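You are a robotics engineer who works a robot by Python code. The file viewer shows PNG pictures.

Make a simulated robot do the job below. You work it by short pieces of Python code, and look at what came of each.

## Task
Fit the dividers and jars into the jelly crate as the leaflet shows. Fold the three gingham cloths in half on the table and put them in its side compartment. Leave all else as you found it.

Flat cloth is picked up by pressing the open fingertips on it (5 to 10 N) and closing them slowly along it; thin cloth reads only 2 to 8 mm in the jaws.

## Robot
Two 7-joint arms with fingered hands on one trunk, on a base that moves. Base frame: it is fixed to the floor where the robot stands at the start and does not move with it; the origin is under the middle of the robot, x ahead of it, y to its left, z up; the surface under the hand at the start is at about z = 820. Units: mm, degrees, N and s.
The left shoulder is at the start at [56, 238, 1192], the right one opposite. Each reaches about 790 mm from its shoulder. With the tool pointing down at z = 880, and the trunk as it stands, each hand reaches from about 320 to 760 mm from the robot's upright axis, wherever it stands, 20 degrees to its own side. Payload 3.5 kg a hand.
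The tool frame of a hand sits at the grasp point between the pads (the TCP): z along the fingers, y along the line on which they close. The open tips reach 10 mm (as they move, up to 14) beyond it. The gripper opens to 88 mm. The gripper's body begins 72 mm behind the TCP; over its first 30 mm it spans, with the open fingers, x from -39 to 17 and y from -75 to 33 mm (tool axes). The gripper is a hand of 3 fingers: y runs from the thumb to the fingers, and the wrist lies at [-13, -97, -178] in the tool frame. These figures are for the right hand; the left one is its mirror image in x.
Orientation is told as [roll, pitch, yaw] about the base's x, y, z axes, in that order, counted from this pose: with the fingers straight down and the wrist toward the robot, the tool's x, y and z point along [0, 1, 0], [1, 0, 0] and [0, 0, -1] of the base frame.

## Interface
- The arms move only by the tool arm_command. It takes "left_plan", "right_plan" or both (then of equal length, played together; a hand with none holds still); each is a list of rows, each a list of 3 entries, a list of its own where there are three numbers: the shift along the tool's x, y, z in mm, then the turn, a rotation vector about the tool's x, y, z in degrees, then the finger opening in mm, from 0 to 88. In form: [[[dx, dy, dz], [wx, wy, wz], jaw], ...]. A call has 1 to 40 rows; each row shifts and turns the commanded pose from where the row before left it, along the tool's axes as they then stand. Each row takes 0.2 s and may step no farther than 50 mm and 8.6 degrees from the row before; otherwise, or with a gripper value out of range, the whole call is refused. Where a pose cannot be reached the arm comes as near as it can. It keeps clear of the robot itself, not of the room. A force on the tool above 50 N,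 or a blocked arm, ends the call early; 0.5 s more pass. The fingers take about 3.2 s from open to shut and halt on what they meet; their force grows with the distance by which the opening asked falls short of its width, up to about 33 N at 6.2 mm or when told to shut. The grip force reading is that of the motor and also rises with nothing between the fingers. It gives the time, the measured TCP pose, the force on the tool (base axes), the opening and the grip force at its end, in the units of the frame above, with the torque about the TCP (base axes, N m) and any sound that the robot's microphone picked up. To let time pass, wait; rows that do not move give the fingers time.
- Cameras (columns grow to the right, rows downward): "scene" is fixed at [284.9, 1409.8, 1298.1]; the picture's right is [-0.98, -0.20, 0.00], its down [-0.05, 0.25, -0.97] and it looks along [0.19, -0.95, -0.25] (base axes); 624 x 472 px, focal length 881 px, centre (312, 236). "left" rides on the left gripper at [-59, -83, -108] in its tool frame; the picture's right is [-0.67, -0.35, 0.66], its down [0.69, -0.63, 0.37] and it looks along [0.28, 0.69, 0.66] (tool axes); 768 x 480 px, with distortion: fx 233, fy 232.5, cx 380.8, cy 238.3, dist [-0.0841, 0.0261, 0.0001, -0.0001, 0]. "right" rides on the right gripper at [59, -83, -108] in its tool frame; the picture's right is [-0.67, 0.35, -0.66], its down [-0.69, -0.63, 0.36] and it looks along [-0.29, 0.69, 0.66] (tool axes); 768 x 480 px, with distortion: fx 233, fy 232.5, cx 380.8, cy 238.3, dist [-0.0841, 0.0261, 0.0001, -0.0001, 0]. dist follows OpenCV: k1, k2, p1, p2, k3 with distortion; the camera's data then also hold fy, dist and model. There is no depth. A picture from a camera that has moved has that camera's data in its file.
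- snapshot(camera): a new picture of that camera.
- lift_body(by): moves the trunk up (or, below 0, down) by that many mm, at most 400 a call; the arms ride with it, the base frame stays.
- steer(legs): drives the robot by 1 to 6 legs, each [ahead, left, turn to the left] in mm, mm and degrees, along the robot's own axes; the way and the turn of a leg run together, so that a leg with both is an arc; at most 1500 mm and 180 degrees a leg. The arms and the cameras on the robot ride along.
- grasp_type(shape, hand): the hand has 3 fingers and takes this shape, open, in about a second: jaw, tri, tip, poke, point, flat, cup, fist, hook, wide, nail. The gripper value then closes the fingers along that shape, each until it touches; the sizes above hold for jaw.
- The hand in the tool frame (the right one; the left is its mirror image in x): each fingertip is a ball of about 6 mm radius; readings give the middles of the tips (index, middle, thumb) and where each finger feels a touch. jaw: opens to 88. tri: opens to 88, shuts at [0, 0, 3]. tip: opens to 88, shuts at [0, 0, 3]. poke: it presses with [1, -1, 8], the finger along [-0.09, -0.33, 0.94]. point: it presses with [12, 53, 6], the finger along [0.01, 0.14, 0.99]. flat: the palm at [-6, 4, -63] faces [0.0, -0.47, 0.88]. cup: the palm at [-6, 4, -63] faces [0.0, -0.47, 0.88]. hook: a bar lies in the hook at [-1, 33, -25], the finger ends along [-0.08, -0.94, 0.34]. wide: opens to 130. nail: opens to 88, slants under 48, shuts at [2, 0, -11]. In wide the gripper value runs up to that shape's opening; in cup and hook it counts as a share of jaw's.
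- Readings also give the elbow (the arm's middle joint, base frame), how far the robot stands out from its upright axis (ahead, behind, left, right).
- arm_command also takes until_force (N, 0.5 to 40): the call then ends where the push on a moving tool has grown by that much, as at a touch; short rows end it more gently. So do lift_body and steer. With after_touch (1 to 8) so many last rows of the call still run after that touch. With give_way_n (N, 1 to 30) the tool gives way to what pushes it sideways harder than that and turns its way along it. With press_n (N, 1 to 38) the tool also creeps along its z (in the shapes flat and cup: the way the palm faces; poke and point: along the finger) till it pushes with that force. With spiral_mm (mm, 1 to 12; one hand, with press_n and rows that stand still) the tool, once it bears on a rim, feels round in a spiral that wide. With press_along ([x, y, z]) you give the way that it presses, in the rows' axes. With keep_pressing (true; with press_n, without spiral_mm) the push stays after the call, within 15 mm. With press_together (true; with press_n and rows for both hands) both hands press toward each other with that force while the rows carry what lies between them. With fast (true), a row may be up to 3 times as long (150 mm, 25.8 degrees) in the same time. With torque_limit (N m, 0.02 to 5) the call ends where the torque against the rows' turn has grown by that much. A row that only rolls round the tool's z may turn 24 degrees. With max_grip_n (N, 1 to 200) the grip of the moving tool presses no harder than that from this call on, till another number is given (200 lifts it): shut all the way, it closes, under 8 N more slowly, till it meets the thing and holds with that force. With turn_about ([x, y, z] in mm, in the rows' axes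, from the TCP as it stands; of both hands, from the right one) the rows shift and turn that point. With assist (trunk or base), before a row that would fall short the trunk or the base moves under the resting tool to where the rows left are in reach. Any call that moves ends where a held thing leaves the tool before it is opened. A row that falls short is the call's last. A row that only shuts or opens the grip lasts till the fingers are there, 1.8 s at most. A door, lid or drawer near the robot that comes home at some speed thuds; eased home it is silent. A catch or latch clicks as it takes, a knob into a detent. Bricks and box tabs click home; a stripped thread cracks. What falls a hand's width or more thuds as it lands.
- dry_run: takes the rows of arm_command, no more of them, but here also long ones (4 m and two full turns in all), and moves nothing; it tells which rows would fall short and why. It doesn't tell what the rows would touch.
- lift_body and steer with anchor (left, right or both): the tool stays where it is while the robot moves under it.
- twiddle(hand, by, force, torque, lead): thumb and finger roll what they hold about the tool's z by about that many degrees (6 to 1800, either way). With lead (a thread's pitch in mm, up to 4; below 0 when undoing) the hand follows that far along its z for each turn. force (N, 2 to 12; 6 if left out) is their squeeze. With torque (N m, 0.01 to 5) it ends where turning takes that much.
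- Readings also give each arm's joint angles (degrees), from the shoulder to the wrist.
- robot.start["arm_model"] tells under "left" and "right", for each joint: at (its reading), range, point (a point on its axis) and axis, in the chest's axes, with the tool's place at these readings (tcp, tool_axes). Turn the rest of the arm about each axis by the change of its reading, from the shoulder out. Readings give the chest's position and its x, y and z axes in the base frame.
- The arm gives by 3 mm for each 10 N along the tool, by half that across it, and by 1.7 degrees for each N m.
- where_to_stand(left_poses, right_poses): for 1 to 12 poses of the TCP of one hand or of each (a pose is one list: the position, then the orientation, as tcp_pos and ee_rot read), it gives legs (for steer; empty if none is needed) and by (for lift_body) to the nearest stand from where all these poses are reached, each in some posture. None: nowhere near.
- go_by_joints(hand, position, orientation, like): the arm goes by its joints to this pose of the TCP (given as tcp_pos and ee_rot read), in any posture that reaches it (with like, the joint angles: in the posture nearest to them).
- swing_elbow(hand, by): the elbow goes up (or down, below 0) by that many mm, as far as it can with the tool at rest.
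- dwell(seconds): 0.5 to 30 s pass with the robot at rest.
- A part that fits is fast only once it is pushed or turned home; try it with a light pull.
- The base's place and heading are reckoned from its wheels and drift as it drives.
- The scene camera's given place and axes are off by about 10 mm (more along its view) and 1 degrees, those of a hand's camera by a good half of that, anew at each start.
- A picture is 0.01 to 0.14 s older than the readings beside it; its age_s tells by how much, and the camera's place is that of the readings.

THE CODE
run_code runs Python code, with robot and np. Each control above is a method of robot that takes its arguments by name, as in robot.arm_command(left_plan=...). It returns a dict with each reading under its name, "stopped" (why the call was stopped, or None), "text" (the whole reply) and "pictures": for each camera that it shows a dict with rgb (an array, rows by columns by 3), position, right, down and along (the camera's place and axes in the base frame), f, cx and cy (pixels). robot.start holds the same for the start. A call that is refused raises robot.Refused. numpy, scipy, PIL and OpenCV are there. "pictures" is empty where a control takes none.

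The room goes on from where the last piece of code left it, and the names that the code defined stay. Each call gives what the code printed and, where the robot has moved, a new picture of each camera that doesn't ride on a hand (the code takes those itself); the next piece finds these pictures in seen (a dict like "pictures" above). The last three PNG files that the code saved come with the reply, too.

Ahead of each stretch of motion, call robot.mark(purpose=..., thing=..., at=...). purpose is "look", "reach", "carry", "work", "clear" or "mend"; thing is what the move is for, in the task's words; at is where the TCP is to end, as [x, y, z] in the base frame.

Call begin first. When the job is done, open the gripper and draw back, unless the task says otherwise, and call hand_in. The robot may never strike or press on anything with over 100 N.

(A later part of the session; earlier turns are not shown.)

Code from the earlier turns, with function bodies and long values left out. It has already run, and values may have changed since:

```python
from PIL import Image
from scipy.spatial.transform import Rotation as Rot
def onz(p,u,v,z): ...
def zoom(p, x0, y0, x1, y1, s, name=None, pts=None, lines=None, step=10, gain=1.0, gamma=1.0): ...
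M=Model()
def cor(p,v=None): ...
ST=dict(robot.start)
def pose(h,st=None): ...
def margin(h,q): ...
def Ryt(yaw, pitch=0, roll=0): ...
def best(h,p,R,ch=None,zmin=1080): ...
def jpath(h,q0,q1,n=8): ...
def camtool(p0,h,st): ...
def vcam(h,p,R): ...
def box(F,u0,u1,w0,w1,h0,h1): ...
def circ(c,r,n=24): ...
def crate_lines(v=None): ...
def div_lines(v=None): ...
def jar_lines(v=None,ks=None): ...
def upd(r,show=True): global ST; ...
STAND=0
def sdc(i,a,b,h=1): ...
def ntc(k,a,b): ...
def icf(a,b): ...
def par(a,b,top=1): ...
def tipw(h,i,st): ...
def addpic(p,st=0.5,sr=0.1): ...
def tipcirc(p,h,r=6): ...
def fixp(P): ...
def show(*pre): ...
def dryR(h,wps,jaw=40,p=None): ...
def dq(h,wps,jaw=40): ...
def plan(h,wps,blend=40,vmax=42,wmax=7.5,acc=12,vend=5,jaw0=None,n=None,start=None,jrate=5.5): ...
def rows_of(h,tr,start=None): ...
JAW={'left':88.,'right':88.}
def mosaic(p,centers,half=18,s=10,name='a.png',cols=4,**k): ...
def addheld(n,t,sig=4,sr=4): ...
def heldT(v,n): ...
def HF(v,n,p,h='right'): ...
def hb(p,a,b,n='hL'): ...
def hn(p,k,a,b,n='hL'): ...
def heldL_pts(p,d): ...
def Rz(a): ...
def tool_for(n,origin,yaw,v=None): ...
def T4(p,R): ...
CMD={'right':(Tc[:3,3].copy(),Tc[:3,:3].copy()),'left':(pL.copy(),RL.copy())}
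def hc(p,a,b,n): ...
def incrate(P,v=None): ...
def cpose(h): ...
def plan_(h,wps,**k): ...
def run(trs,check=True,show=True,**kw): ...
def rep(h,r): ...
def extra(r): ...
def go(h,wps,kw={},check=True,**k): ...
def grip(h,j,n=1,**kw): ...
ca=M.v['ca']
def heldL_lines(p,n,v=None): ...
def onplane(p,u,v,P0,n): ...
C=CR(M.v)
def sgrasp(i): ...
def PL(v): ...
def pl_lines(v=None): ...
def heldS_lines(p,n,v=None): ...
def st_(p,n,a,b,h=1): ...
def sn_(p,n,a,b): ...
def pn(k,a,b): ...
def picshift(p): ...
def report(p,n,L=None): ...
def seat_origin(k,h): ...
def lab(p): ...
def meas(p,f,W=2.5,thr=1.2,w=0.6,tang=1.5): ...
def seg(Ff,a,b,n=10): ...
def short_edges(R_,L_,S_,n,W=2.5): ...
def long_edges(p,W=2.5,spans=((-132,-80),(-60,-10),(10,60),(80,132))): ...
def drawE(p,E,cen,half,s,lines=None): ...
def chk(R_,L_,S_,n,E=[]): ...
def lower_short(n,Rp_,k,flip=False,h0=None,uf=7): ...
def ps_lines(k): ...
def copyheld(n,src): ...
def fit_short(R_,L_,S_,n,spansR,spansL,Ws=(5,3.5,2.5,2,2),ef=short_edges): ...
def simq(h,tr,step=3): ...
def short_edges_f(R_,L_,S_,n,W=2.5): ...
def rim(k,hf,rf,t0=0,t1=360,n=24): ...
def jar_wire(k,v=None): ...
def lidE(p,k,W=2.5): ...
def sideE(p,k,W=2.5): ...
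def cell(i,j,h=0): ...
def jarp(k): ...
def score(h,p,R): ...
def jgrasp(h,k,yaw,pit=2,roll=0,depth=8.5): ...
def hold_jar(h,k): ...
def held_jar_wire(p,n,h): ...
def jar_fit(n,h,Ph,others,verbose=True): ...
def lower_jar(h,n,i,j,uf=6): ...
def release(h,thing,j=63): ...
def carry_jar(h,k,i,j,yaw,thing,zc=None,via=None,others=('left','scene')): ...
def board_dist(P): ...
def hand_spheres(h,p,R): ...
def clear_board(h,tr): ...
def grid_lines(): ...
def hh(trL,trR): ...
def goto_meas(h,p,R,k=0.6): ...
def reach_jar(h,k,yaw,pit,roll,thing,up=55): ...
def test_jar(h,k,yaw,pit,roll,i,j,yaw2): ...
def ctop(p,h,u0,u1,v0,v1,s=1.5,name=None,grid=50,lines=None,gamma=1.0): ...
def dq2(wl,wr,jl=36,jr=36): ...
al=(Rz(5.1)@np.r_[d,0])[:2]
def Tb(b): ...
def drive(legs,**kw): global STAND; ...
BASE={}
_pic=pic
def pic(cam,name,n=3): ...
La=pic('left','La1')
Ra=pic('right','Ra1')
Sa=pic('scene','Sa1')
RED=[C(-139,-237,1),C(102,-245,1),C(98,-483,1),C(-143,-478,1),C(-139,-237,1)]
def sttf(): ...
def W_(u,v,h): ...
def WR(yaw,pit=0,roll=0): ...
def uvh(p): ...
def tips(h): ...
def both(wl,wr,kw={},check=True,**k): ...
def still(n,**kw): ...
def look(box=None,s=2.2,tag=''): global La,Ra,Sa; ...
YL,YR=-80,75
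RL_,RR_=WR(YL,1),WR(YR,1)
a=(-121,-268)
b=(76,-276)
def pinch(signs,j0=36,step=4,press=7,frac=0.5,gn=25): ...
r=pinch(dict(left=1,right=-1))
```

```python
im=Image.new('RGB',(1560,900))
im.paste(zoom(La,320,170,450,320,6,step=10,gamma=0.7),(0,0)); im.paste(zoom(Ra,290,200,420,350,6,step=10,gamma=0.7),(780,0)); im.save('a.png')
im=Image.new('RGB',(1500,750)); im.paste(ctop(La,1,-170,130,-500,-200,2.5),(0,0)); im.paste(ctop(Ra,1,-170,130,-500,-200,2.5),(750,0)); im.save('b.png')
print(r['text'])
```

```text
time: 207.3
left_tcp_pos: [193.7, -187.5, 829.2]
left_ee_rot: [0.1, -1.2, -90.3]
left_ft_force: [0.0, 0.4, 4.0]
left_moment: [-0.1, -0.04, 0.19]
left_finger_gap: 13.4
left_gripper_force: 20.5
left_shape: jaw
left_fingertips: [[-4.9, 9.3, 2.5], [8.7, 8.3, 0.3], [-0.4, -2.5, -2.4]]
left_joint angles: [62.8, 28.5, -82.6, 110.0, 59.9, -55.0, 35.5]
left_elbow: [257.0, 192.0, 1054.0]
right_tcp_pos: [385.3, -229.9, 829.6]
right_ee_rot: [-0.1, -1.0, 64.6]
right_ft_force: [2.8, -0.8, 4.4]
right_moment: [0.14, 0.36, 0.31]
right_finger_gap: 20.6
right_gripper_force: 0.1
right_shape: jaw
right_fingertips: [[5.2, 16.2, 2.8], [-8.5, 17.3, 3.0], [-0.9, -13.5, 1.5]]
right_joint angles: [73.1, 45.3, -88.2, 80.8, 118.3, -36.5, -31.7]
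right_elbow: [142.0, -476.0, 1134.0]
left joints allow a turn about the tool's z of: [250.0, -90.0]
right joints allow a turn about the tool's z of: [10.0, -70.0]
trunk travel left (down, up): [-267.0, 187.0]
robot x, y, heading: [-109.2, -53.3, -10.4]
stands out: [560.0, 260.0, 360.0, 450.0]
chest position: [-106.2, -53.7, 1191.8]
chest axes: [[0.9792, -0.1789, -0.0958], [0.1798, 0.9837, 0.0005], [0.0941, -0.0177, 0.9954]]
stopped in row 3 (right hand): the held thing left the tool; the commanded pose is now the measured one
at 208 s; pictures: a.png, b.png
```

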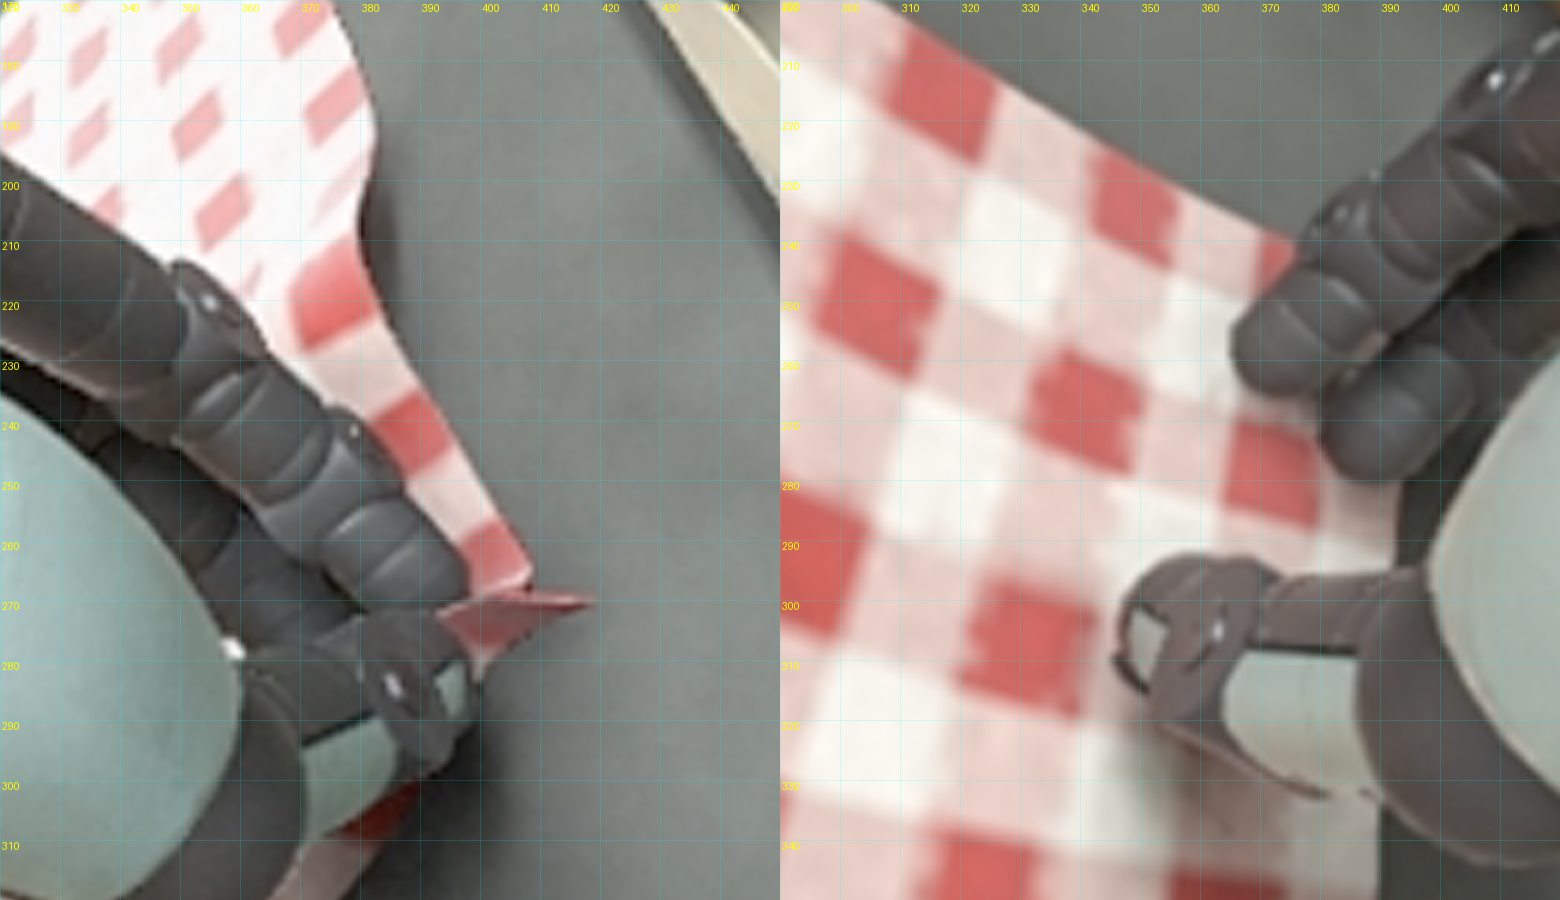

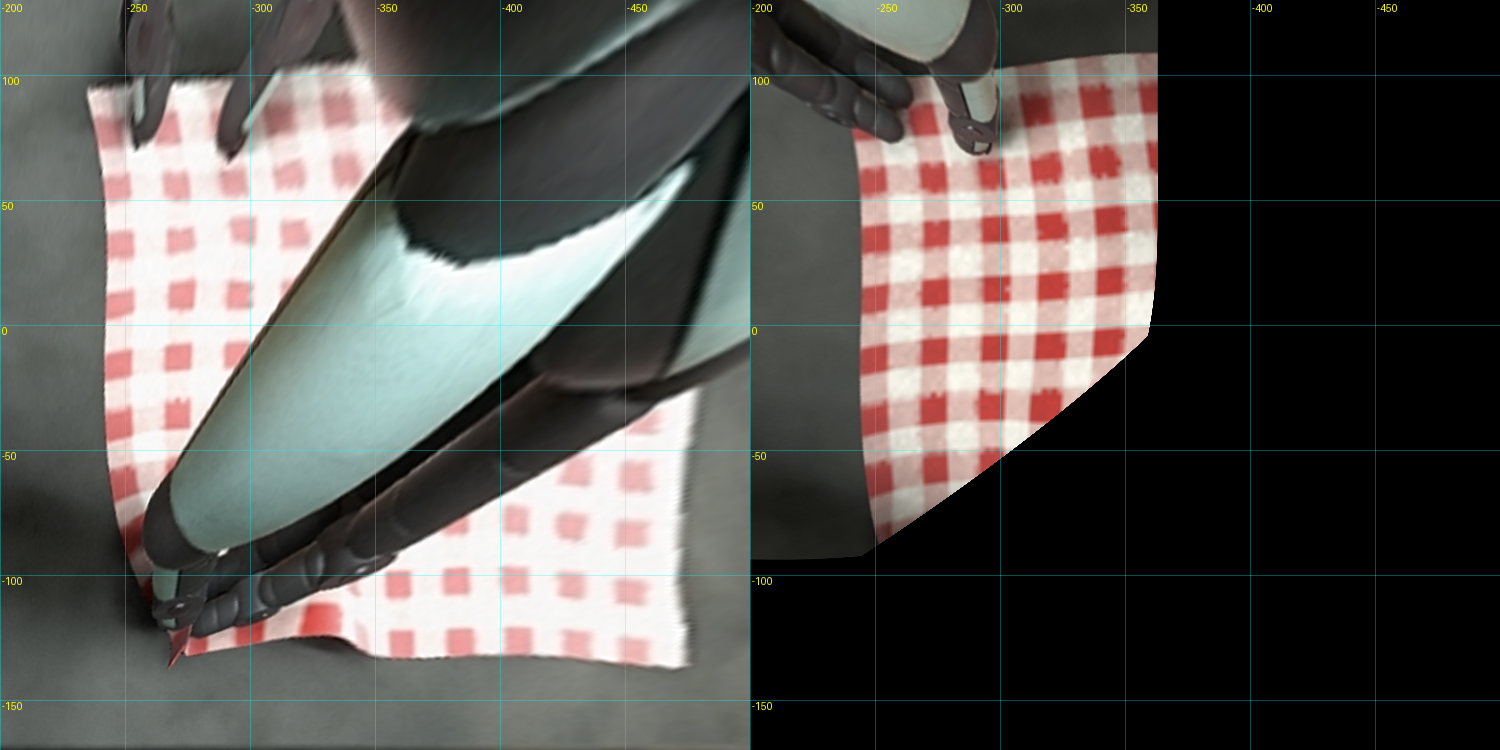

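```python
z=[[0,0,0],[0,0,0]]
r=upd(robot.arm_command(right_plan=[z+[20.6]]*3+[z+[16],z+[12],z+[6],z+[0],z+[0]],press_n=9,max_grip_n=25),False); print(r['time'],r['stopped']); rep('right',r); rep('left',r); extra(r); print(r['right_fingertips'],tips('right'))
CMD['right']=pose('right'); look()
im=Image.new('RGB',(1560,900))
im.paste(ctop(La,1,-170,130,-500,-200,2.5),(0,0)); im.paste(zoom(Ra,290,200,420,350,6,step=10,gamma=0.7),(780,0)); im.save('b.png')
```

```text
208.7 stopped in row 3 (right hand): the held thing left the tool; the commanded pose is now the measured one
  right [385.9, -228.5, 829.9] [-0.1, -1.0, 64.6] F [1.6, -0.7, 5.0] M [0.08, 0.2, 0.35] gap 19.7 gf 0.1 q [ 73.  45. -88.  81. 118. -36. -31.] elb [142.0, -475.0, 1134.0]
  left [194.0, -187.9, 829.2] [0.0, -1.1, -90.3] F [-0.4, -0.7, 1.6] M [0.04, 0.01, 0.08] gap 8.4 gf 1.0 q [ 63.  28. -83. 110.  60. -55.  36.] elb [257.0, 192.0, 1054.0]
  > stopped in row 3 (right hand): the held thing left the tool; the commanded pose is now the measured one
[[5.5, 14.7, 2.9], [-9.5, 15.7, 3.4], [0.0, -14.8, 2.2]] [[  75.4 -260.     6.1]
 [  90.2 -263.     5.7]
 [  73.  -289.9    6.3]]
at 210 s; pictures: scene, a.png, b.png
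```

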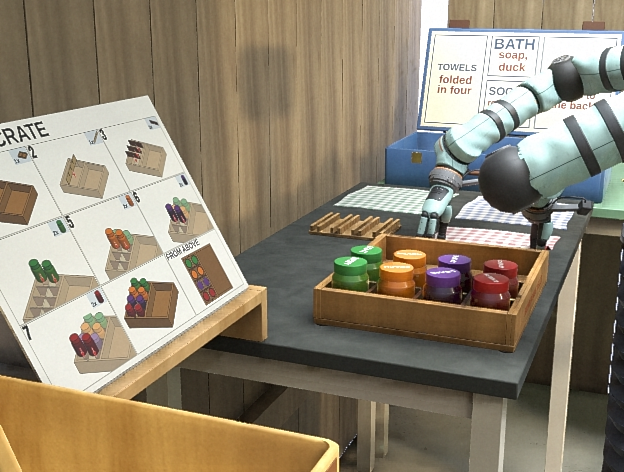

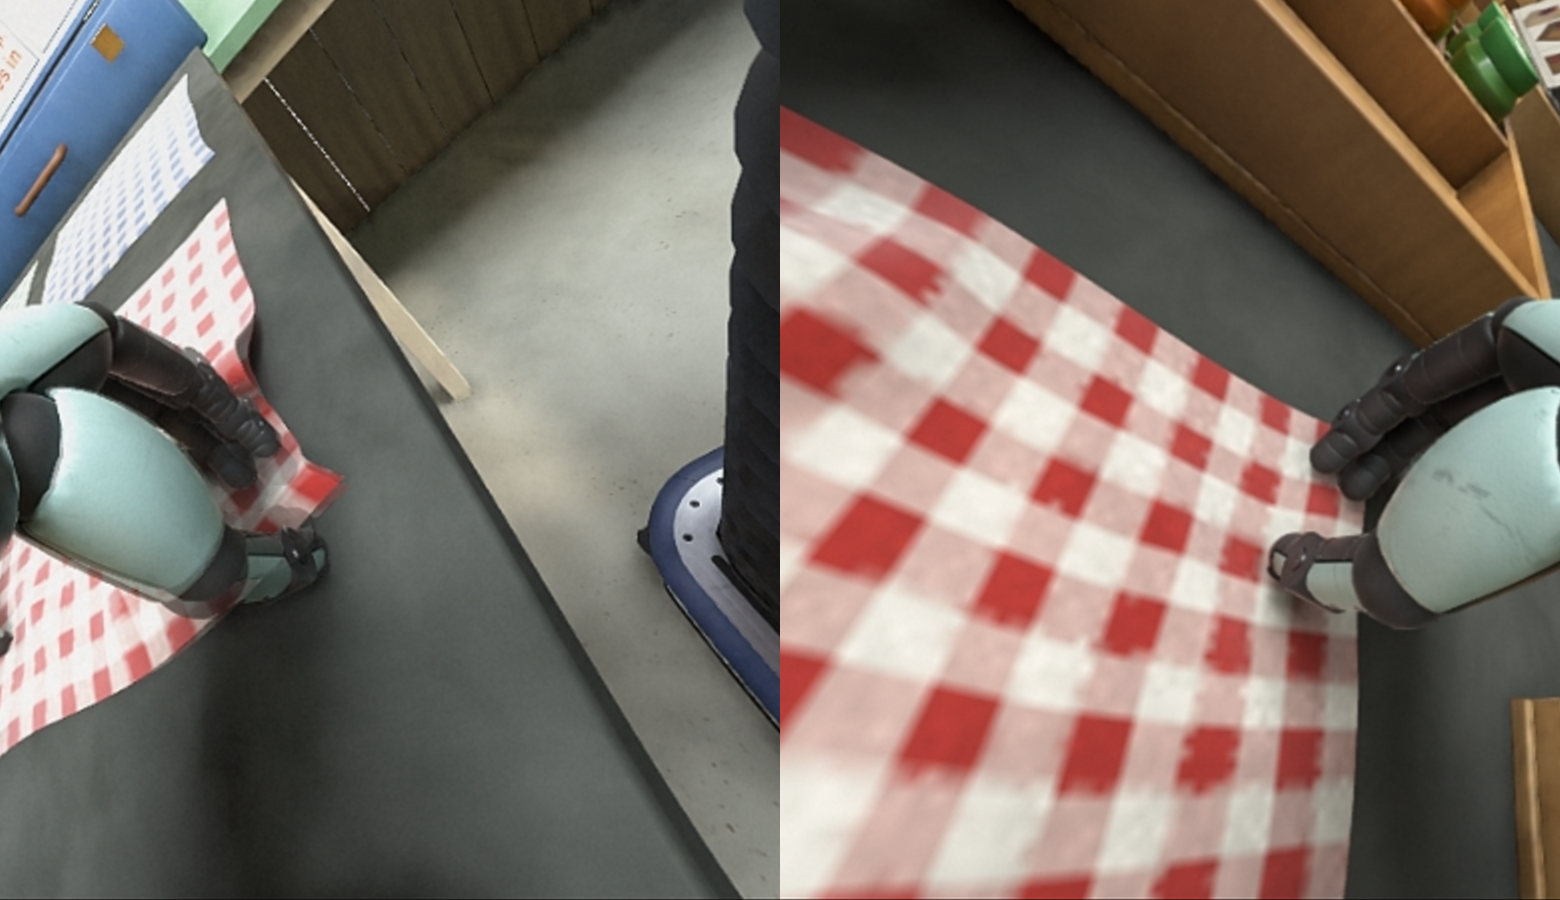

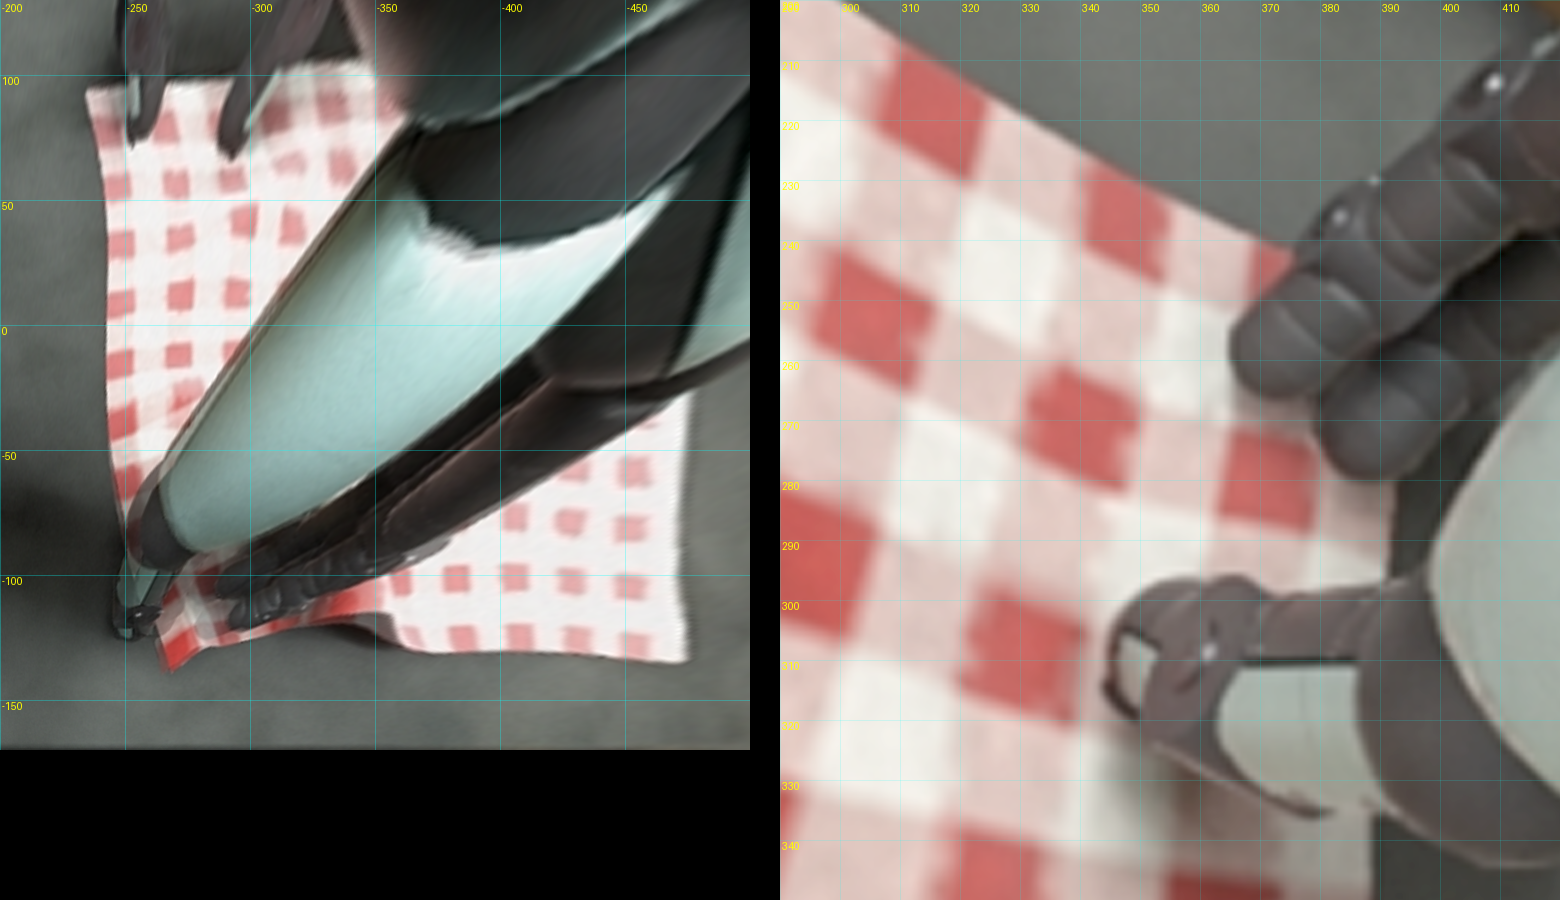

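```python
r=upd(robot.dwell(seconds=0.5),False); rep('left',r); rep('right',r); extra(r); print(r['left_fingertips'],r['right_fingertips'])
look()
im=Image.new('RGB',(1560,900))
im.paste(zoom(La,320,170,450,320,6,step=10,gamma=0.7),(0,0)); im.paste(ctop(La,1,-170,130,-500,-200,2.5),(780,0)); im.save('a.png')
```

```text
left [194.1, -188.1, 829.8] [0.0, -1.1, -90.3] F [-0.3, -2.6, 3.3] M [0.26, 0.03, 0.07] gap 29.0 gf 0.0 q [ 63.  28. -83. 110.  60. -55.  36.] elb [257.0, 191.0, 1055.0]
  right [386.1, -227.4, 830.7] [-0.1, -1.0, 64.6] F [2.9, 1.9, 6.5] M [0.0, 0.35, 0.43] gap 19.7 gf 0.0 q [ 73.  45. -88.  81. 118. -36. -31.] elb [143.0, -475.0, 1134.0]
  > left_touch: [-, -, [-2.9, -23.2, 9.7]]
  > right_touch: [-, -, [3.6, -20.3, 10.6]]
[[-5.3, 19.0, 2.9], [8.9, 18.3, 2.9], [-0.2, -20.7, 2.2]] [[5.0, 15.8, 3.8], [-9.3, 17.1, 3.8], [-0.5, -17.8, 3.5]]
at 210 s; pictures: scene, b.png, a.png
```

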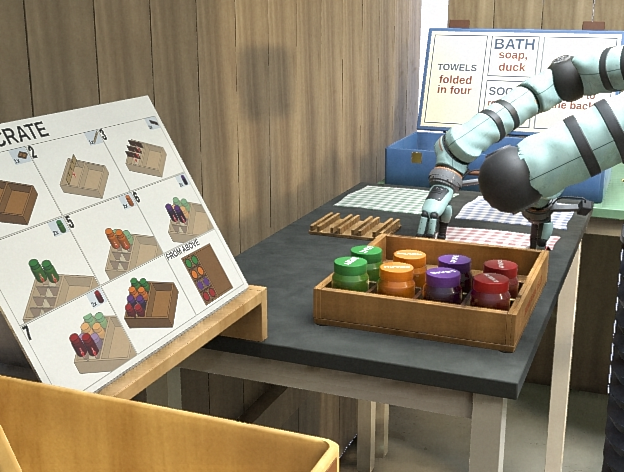

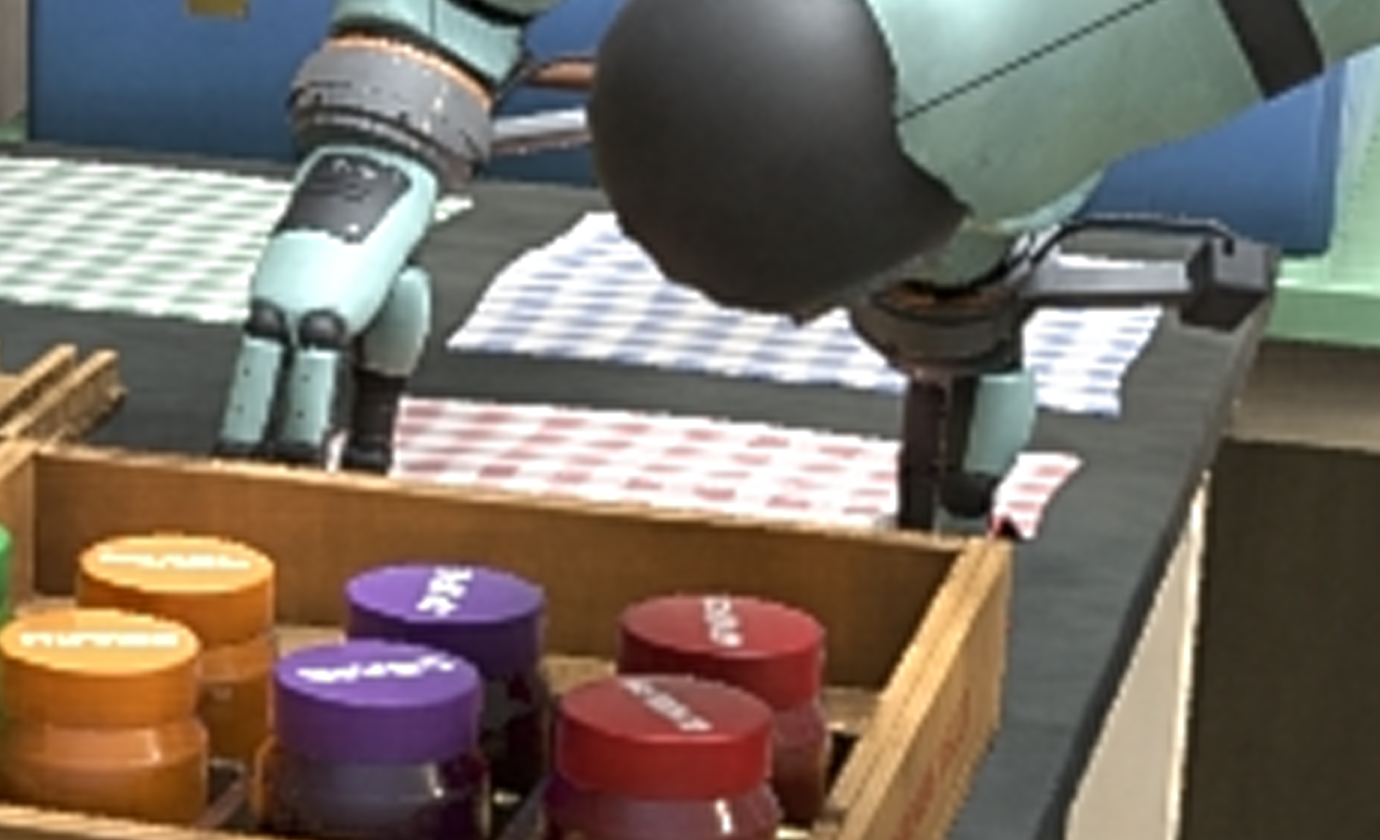

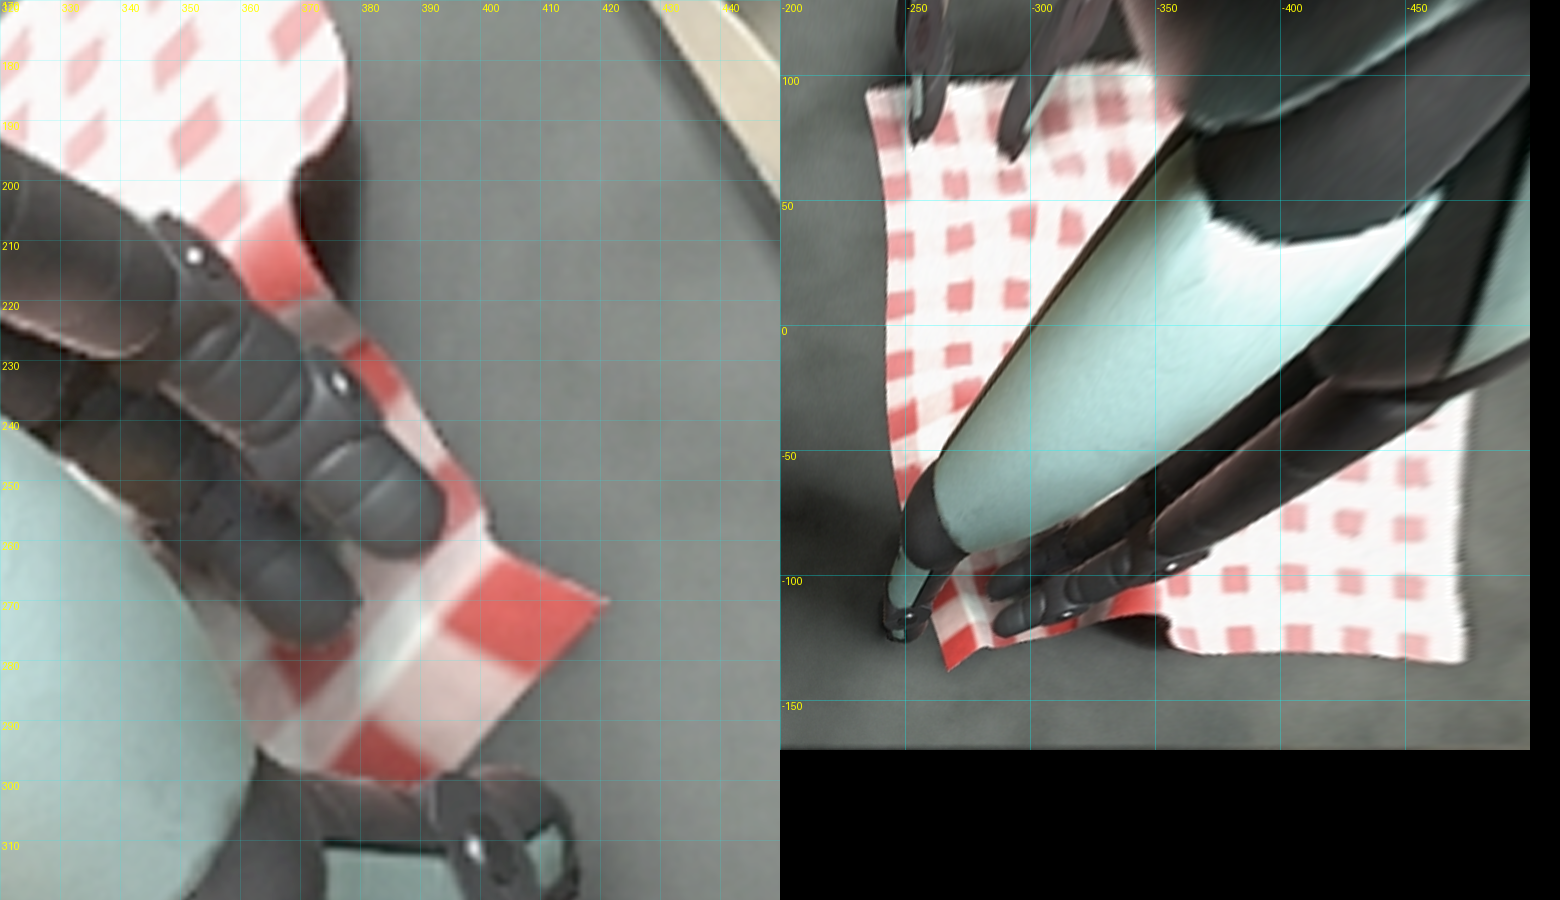

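```python
print(JAW, {h:(uvh(pose(h)[0]).round(1)) for h in ['left','right']})
look()
```

```text
{'left': 0, 'right': 0} {'left': array([-119. , -270. ,    8.7]), 'right': array([  76.9, -274.6,    9.6])}
at 210 s; pictures: a.png, b.png
```

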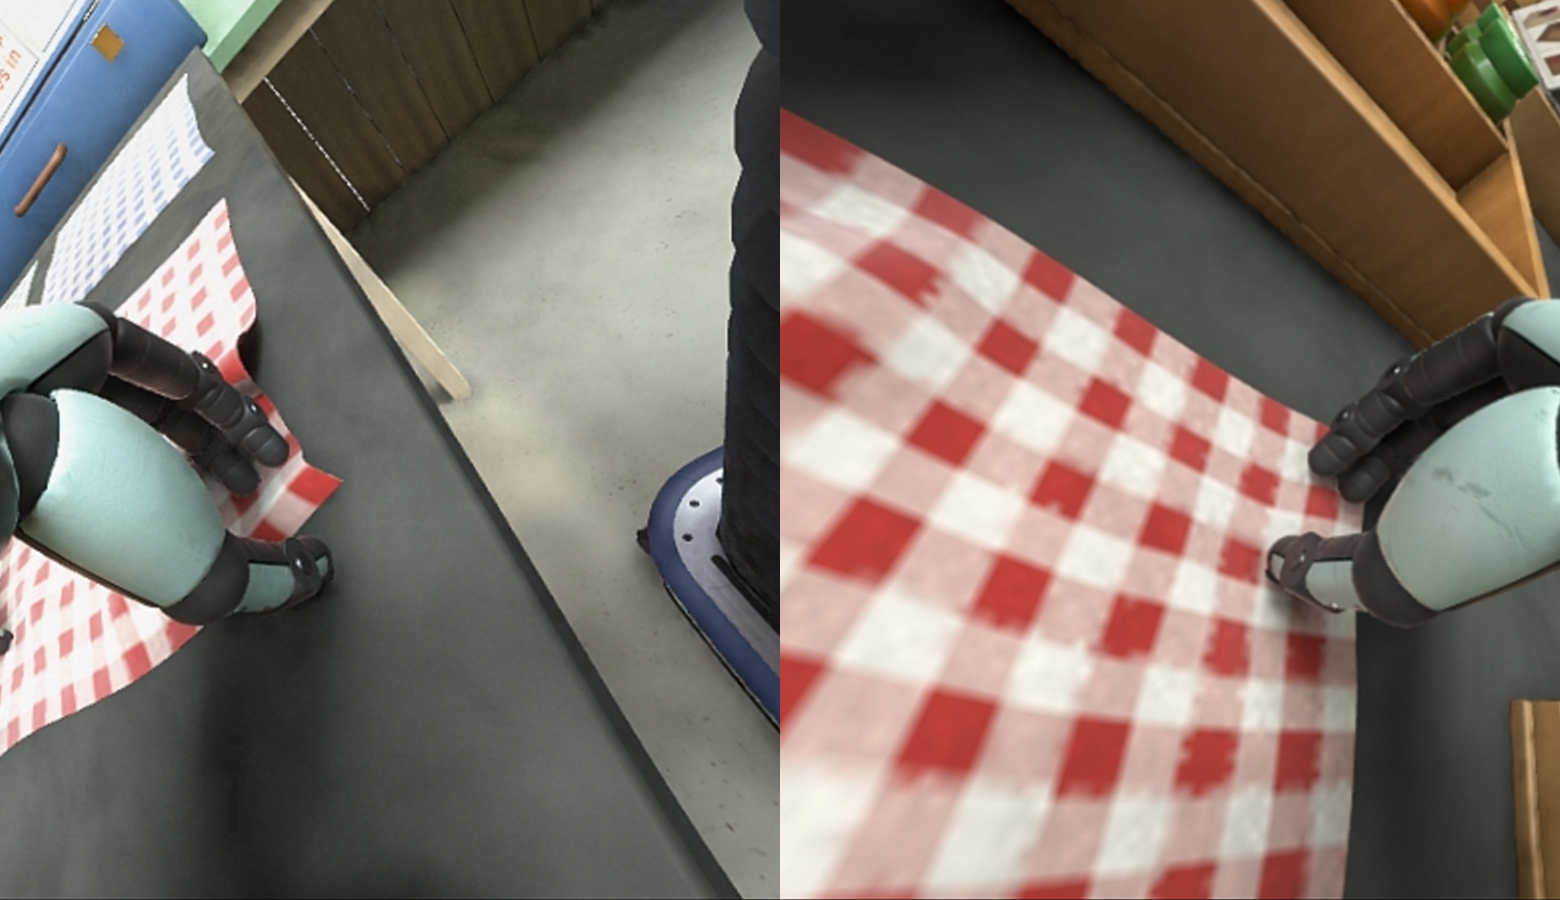

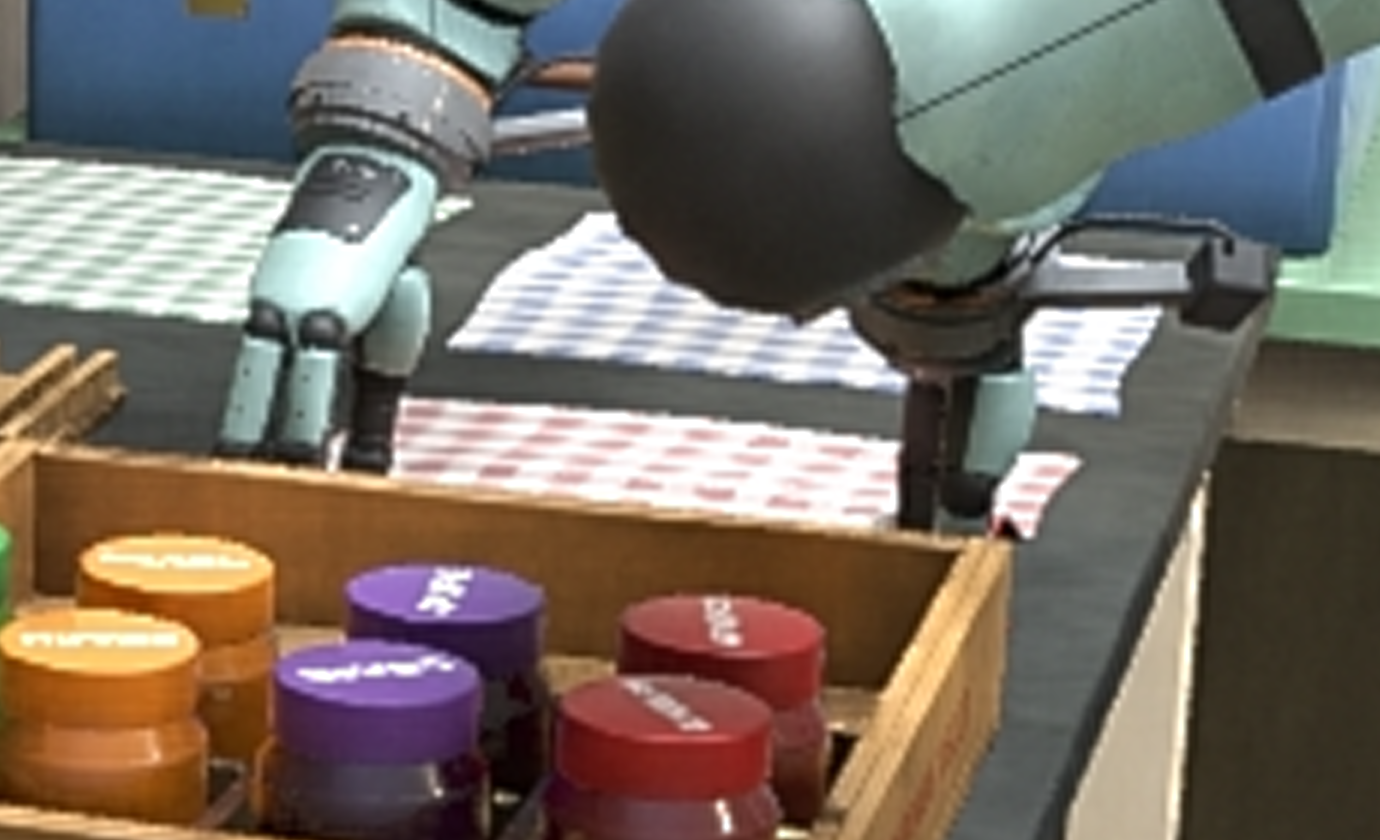

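```python
for h in ('left','right'):
    rep(h,ST); print(tips(h).round(1))
a=ctop(La,2,-180,20,-500,-190,3,grid=20); b=ctop(Ra,2,-80,130,-500,-190,3,grid=20)
im=Image.new('RGB',(930,1240)); im.paste(b,(0,0)); im.paste(a,(0,640)); im.save('c.png')
zoom(La,320,190,440,350,7,'a.png',step=0); zoom(Ra,320,190,440,350,7,'b.png',step=0)
```

```text
left [194.1, -188.1, 829.8] [0.0, -1.1, -90.3] F [-0.3, -2.6, 3.3] M [0.26, 0.03, 0.07] gap 29.0 gf 0.0 q [ 63.  28. -83. 110.  60. -55.  36.] elb [257.0, 191.0, 1055.0]
[[-121.  -289.7    6.1]
 [-107.1 -286.5    6.1]
 [-122.8 -249.7    6.1]]
  right [386.1, -227.4, 830.7] [-0.1, -1.0, 64.6] F [2.9, 1.9, 6.5] M [0.0, 0.35, 0.43] gap 19.7 gf 0.0 q [ 73.  45. -88.  81. 118. -36. -31.] elb [143.0, -475.0, 1134.0]
[[  76.2 -257.9    6. ]
 [  90.4 -260.4    6.1]
 [  72.7 -291.8    5.8]]
at 210 s; pictures: c.png, a.png, b.png
```

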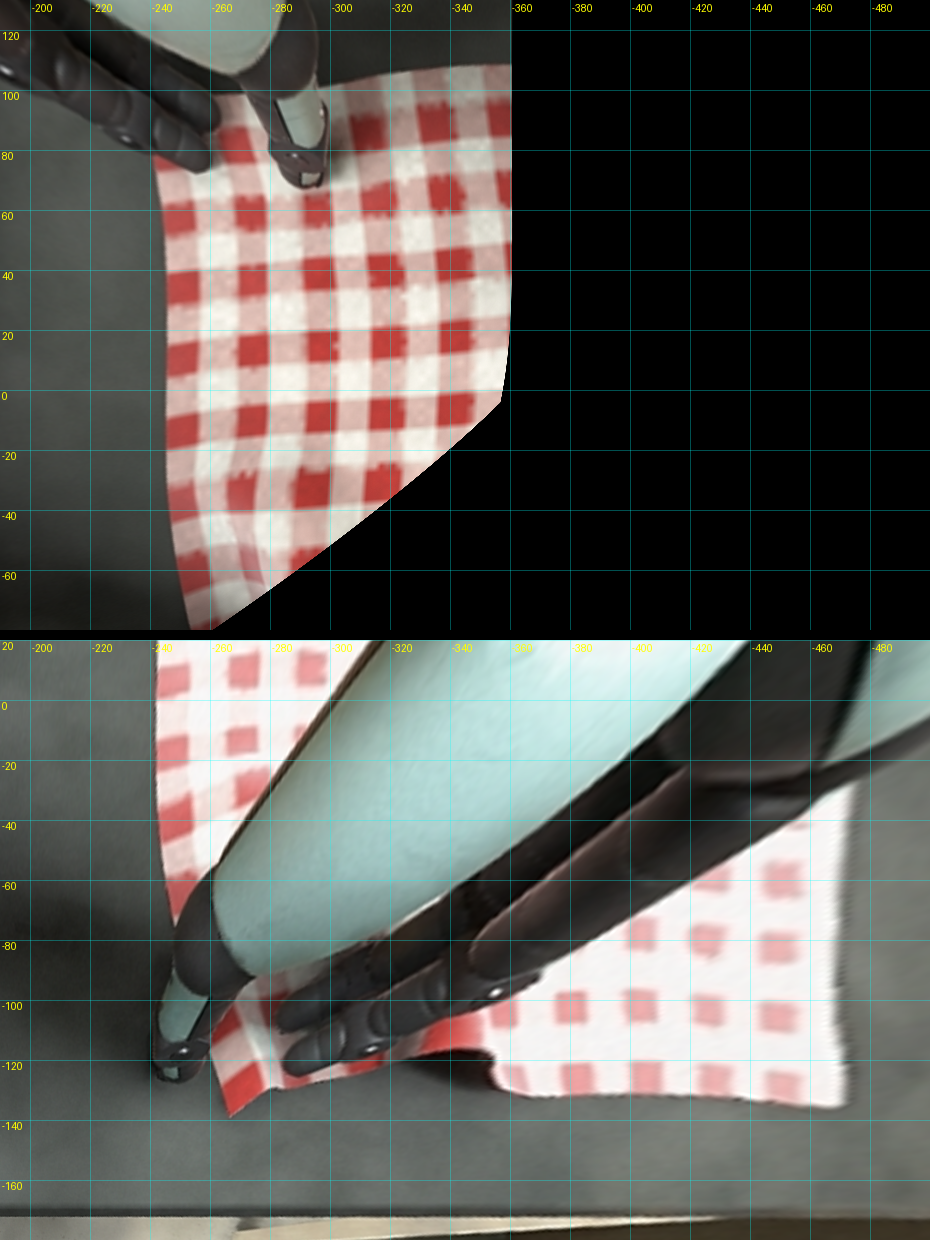

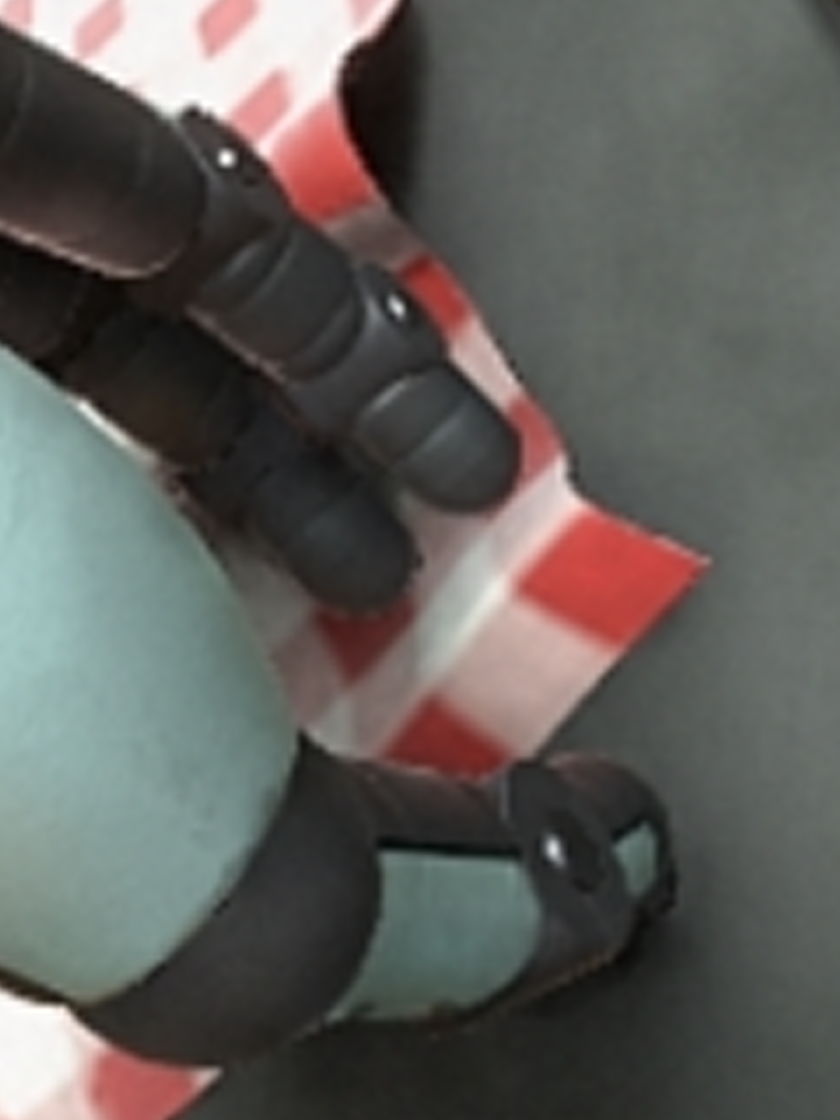

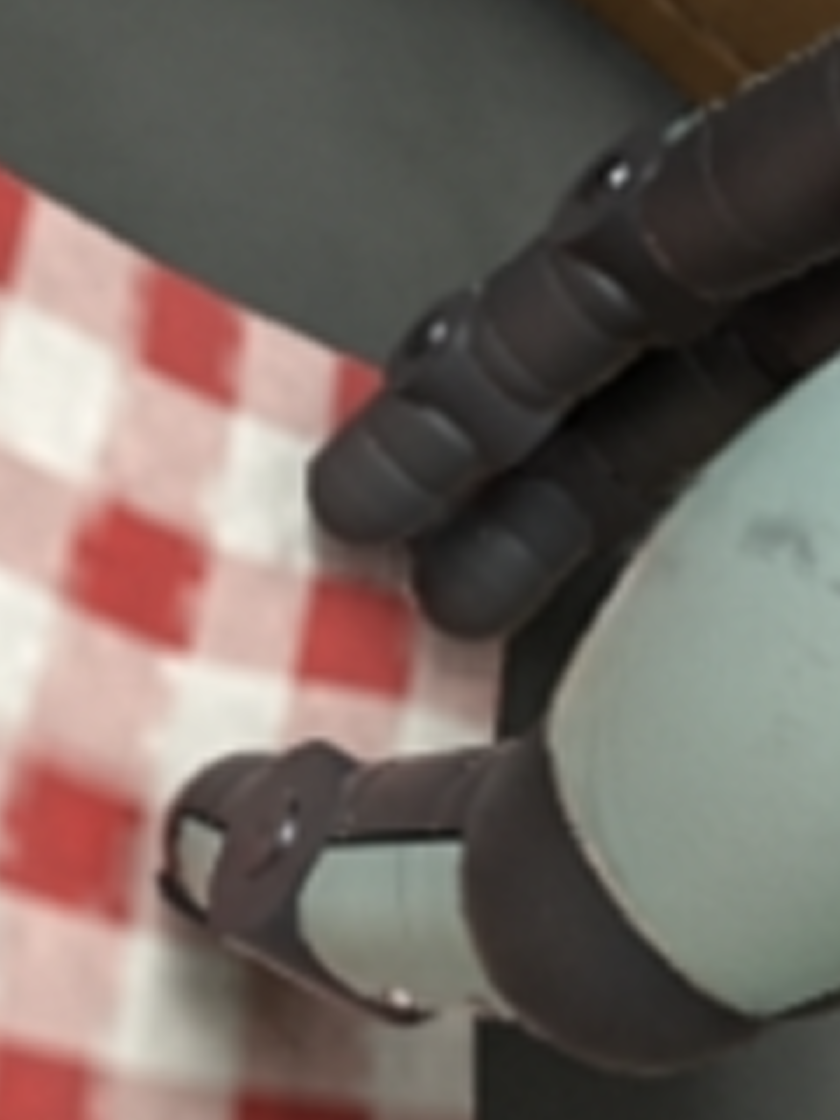

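```python
for h in ('left','right'): CMD[h]=pose(h)
JAW['left']=24; JAW['right']=20
print({k:v for k,v in ST.items() if 'finger' in k or 'touch' in k})
p0=CMD['right'][0]; u0=uvh(p0)
tgt=W_(75,-264.5,9.5)
robot.mark(purpose='mend',thing='red gingham cloth',at=tgt.round().tolist())
tr=[(W_(u0[0],u0[1],14),RR_,20),(W_(76.5,-272.5,16),RR_,27),(W_(76,-270,16),RR_,34),(W_(75.5,-267.5,16),RR_,41),(W_(75,-265.5,15.5),RR_,48),(W_(75,-264.5,14.5),RR_,50),(W_(75,-264.5,13),RR_,50),(W_(75,-264.5,11.5),RR_,50),(W_(75,-264.5,10.5),RR_,50)]
r=run({'right':tr})
print(uvh(pose('right')[0]),tips('right').round(1),r['right_fingertips'])
look()
b=ctop(Ra,0.5,-20,130,-370,-190,5,'c.png',grid=20)
```

```text
{'left_finger_gap': 29.0, 'left_fingertips': [[-5.3, 19.0, 2.9], [8.9, 18.3, 2.9], [-0.2, -20.7, 2.2]], 'right_finger_gap': 19.7, 'right_fingertips': [[5.0, 15.8, 3.8], [-9.3, 17.1, 3.8], [-0.5, -17.8, 3.5]], 'right_touch': [None, None, [3.6, -20.3, 10.6]], 'left_touch': [None, None, [-2.9, -23.2, 9.7]]}
t 212.3 stopped: None 9 rows
  right [385.6, -218.5, 830.3] [-0.1, -0.8, 64.6] F [2.4, -0.6, 4.2] M [-0.13, 0.22, 0.18] gap 50.2 gf 0.1 q [ 74.  44. -89.  81. 116. -36. -29.] elb [147.0, -470.0, 1135.0]
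    err [-0.3 -1.4 -1.4] [-0.2 -0.  -0.2]
  > left_touch: [-, -, [-2.9, -19.7, 10.1]]
[  74.8 -265.9    9.2] [[  78.7 -234.5    5.4]
 [  91.6 -238.     5.3]
 [  67.6 -297.     5.7]] [[4.5, 31.2, 4.2], [-8.9, 31.2, 4.3], [-1.2, -32.0, 3.0]]
at 212 s; pictures: scene, a.png, b.png, c.png
```

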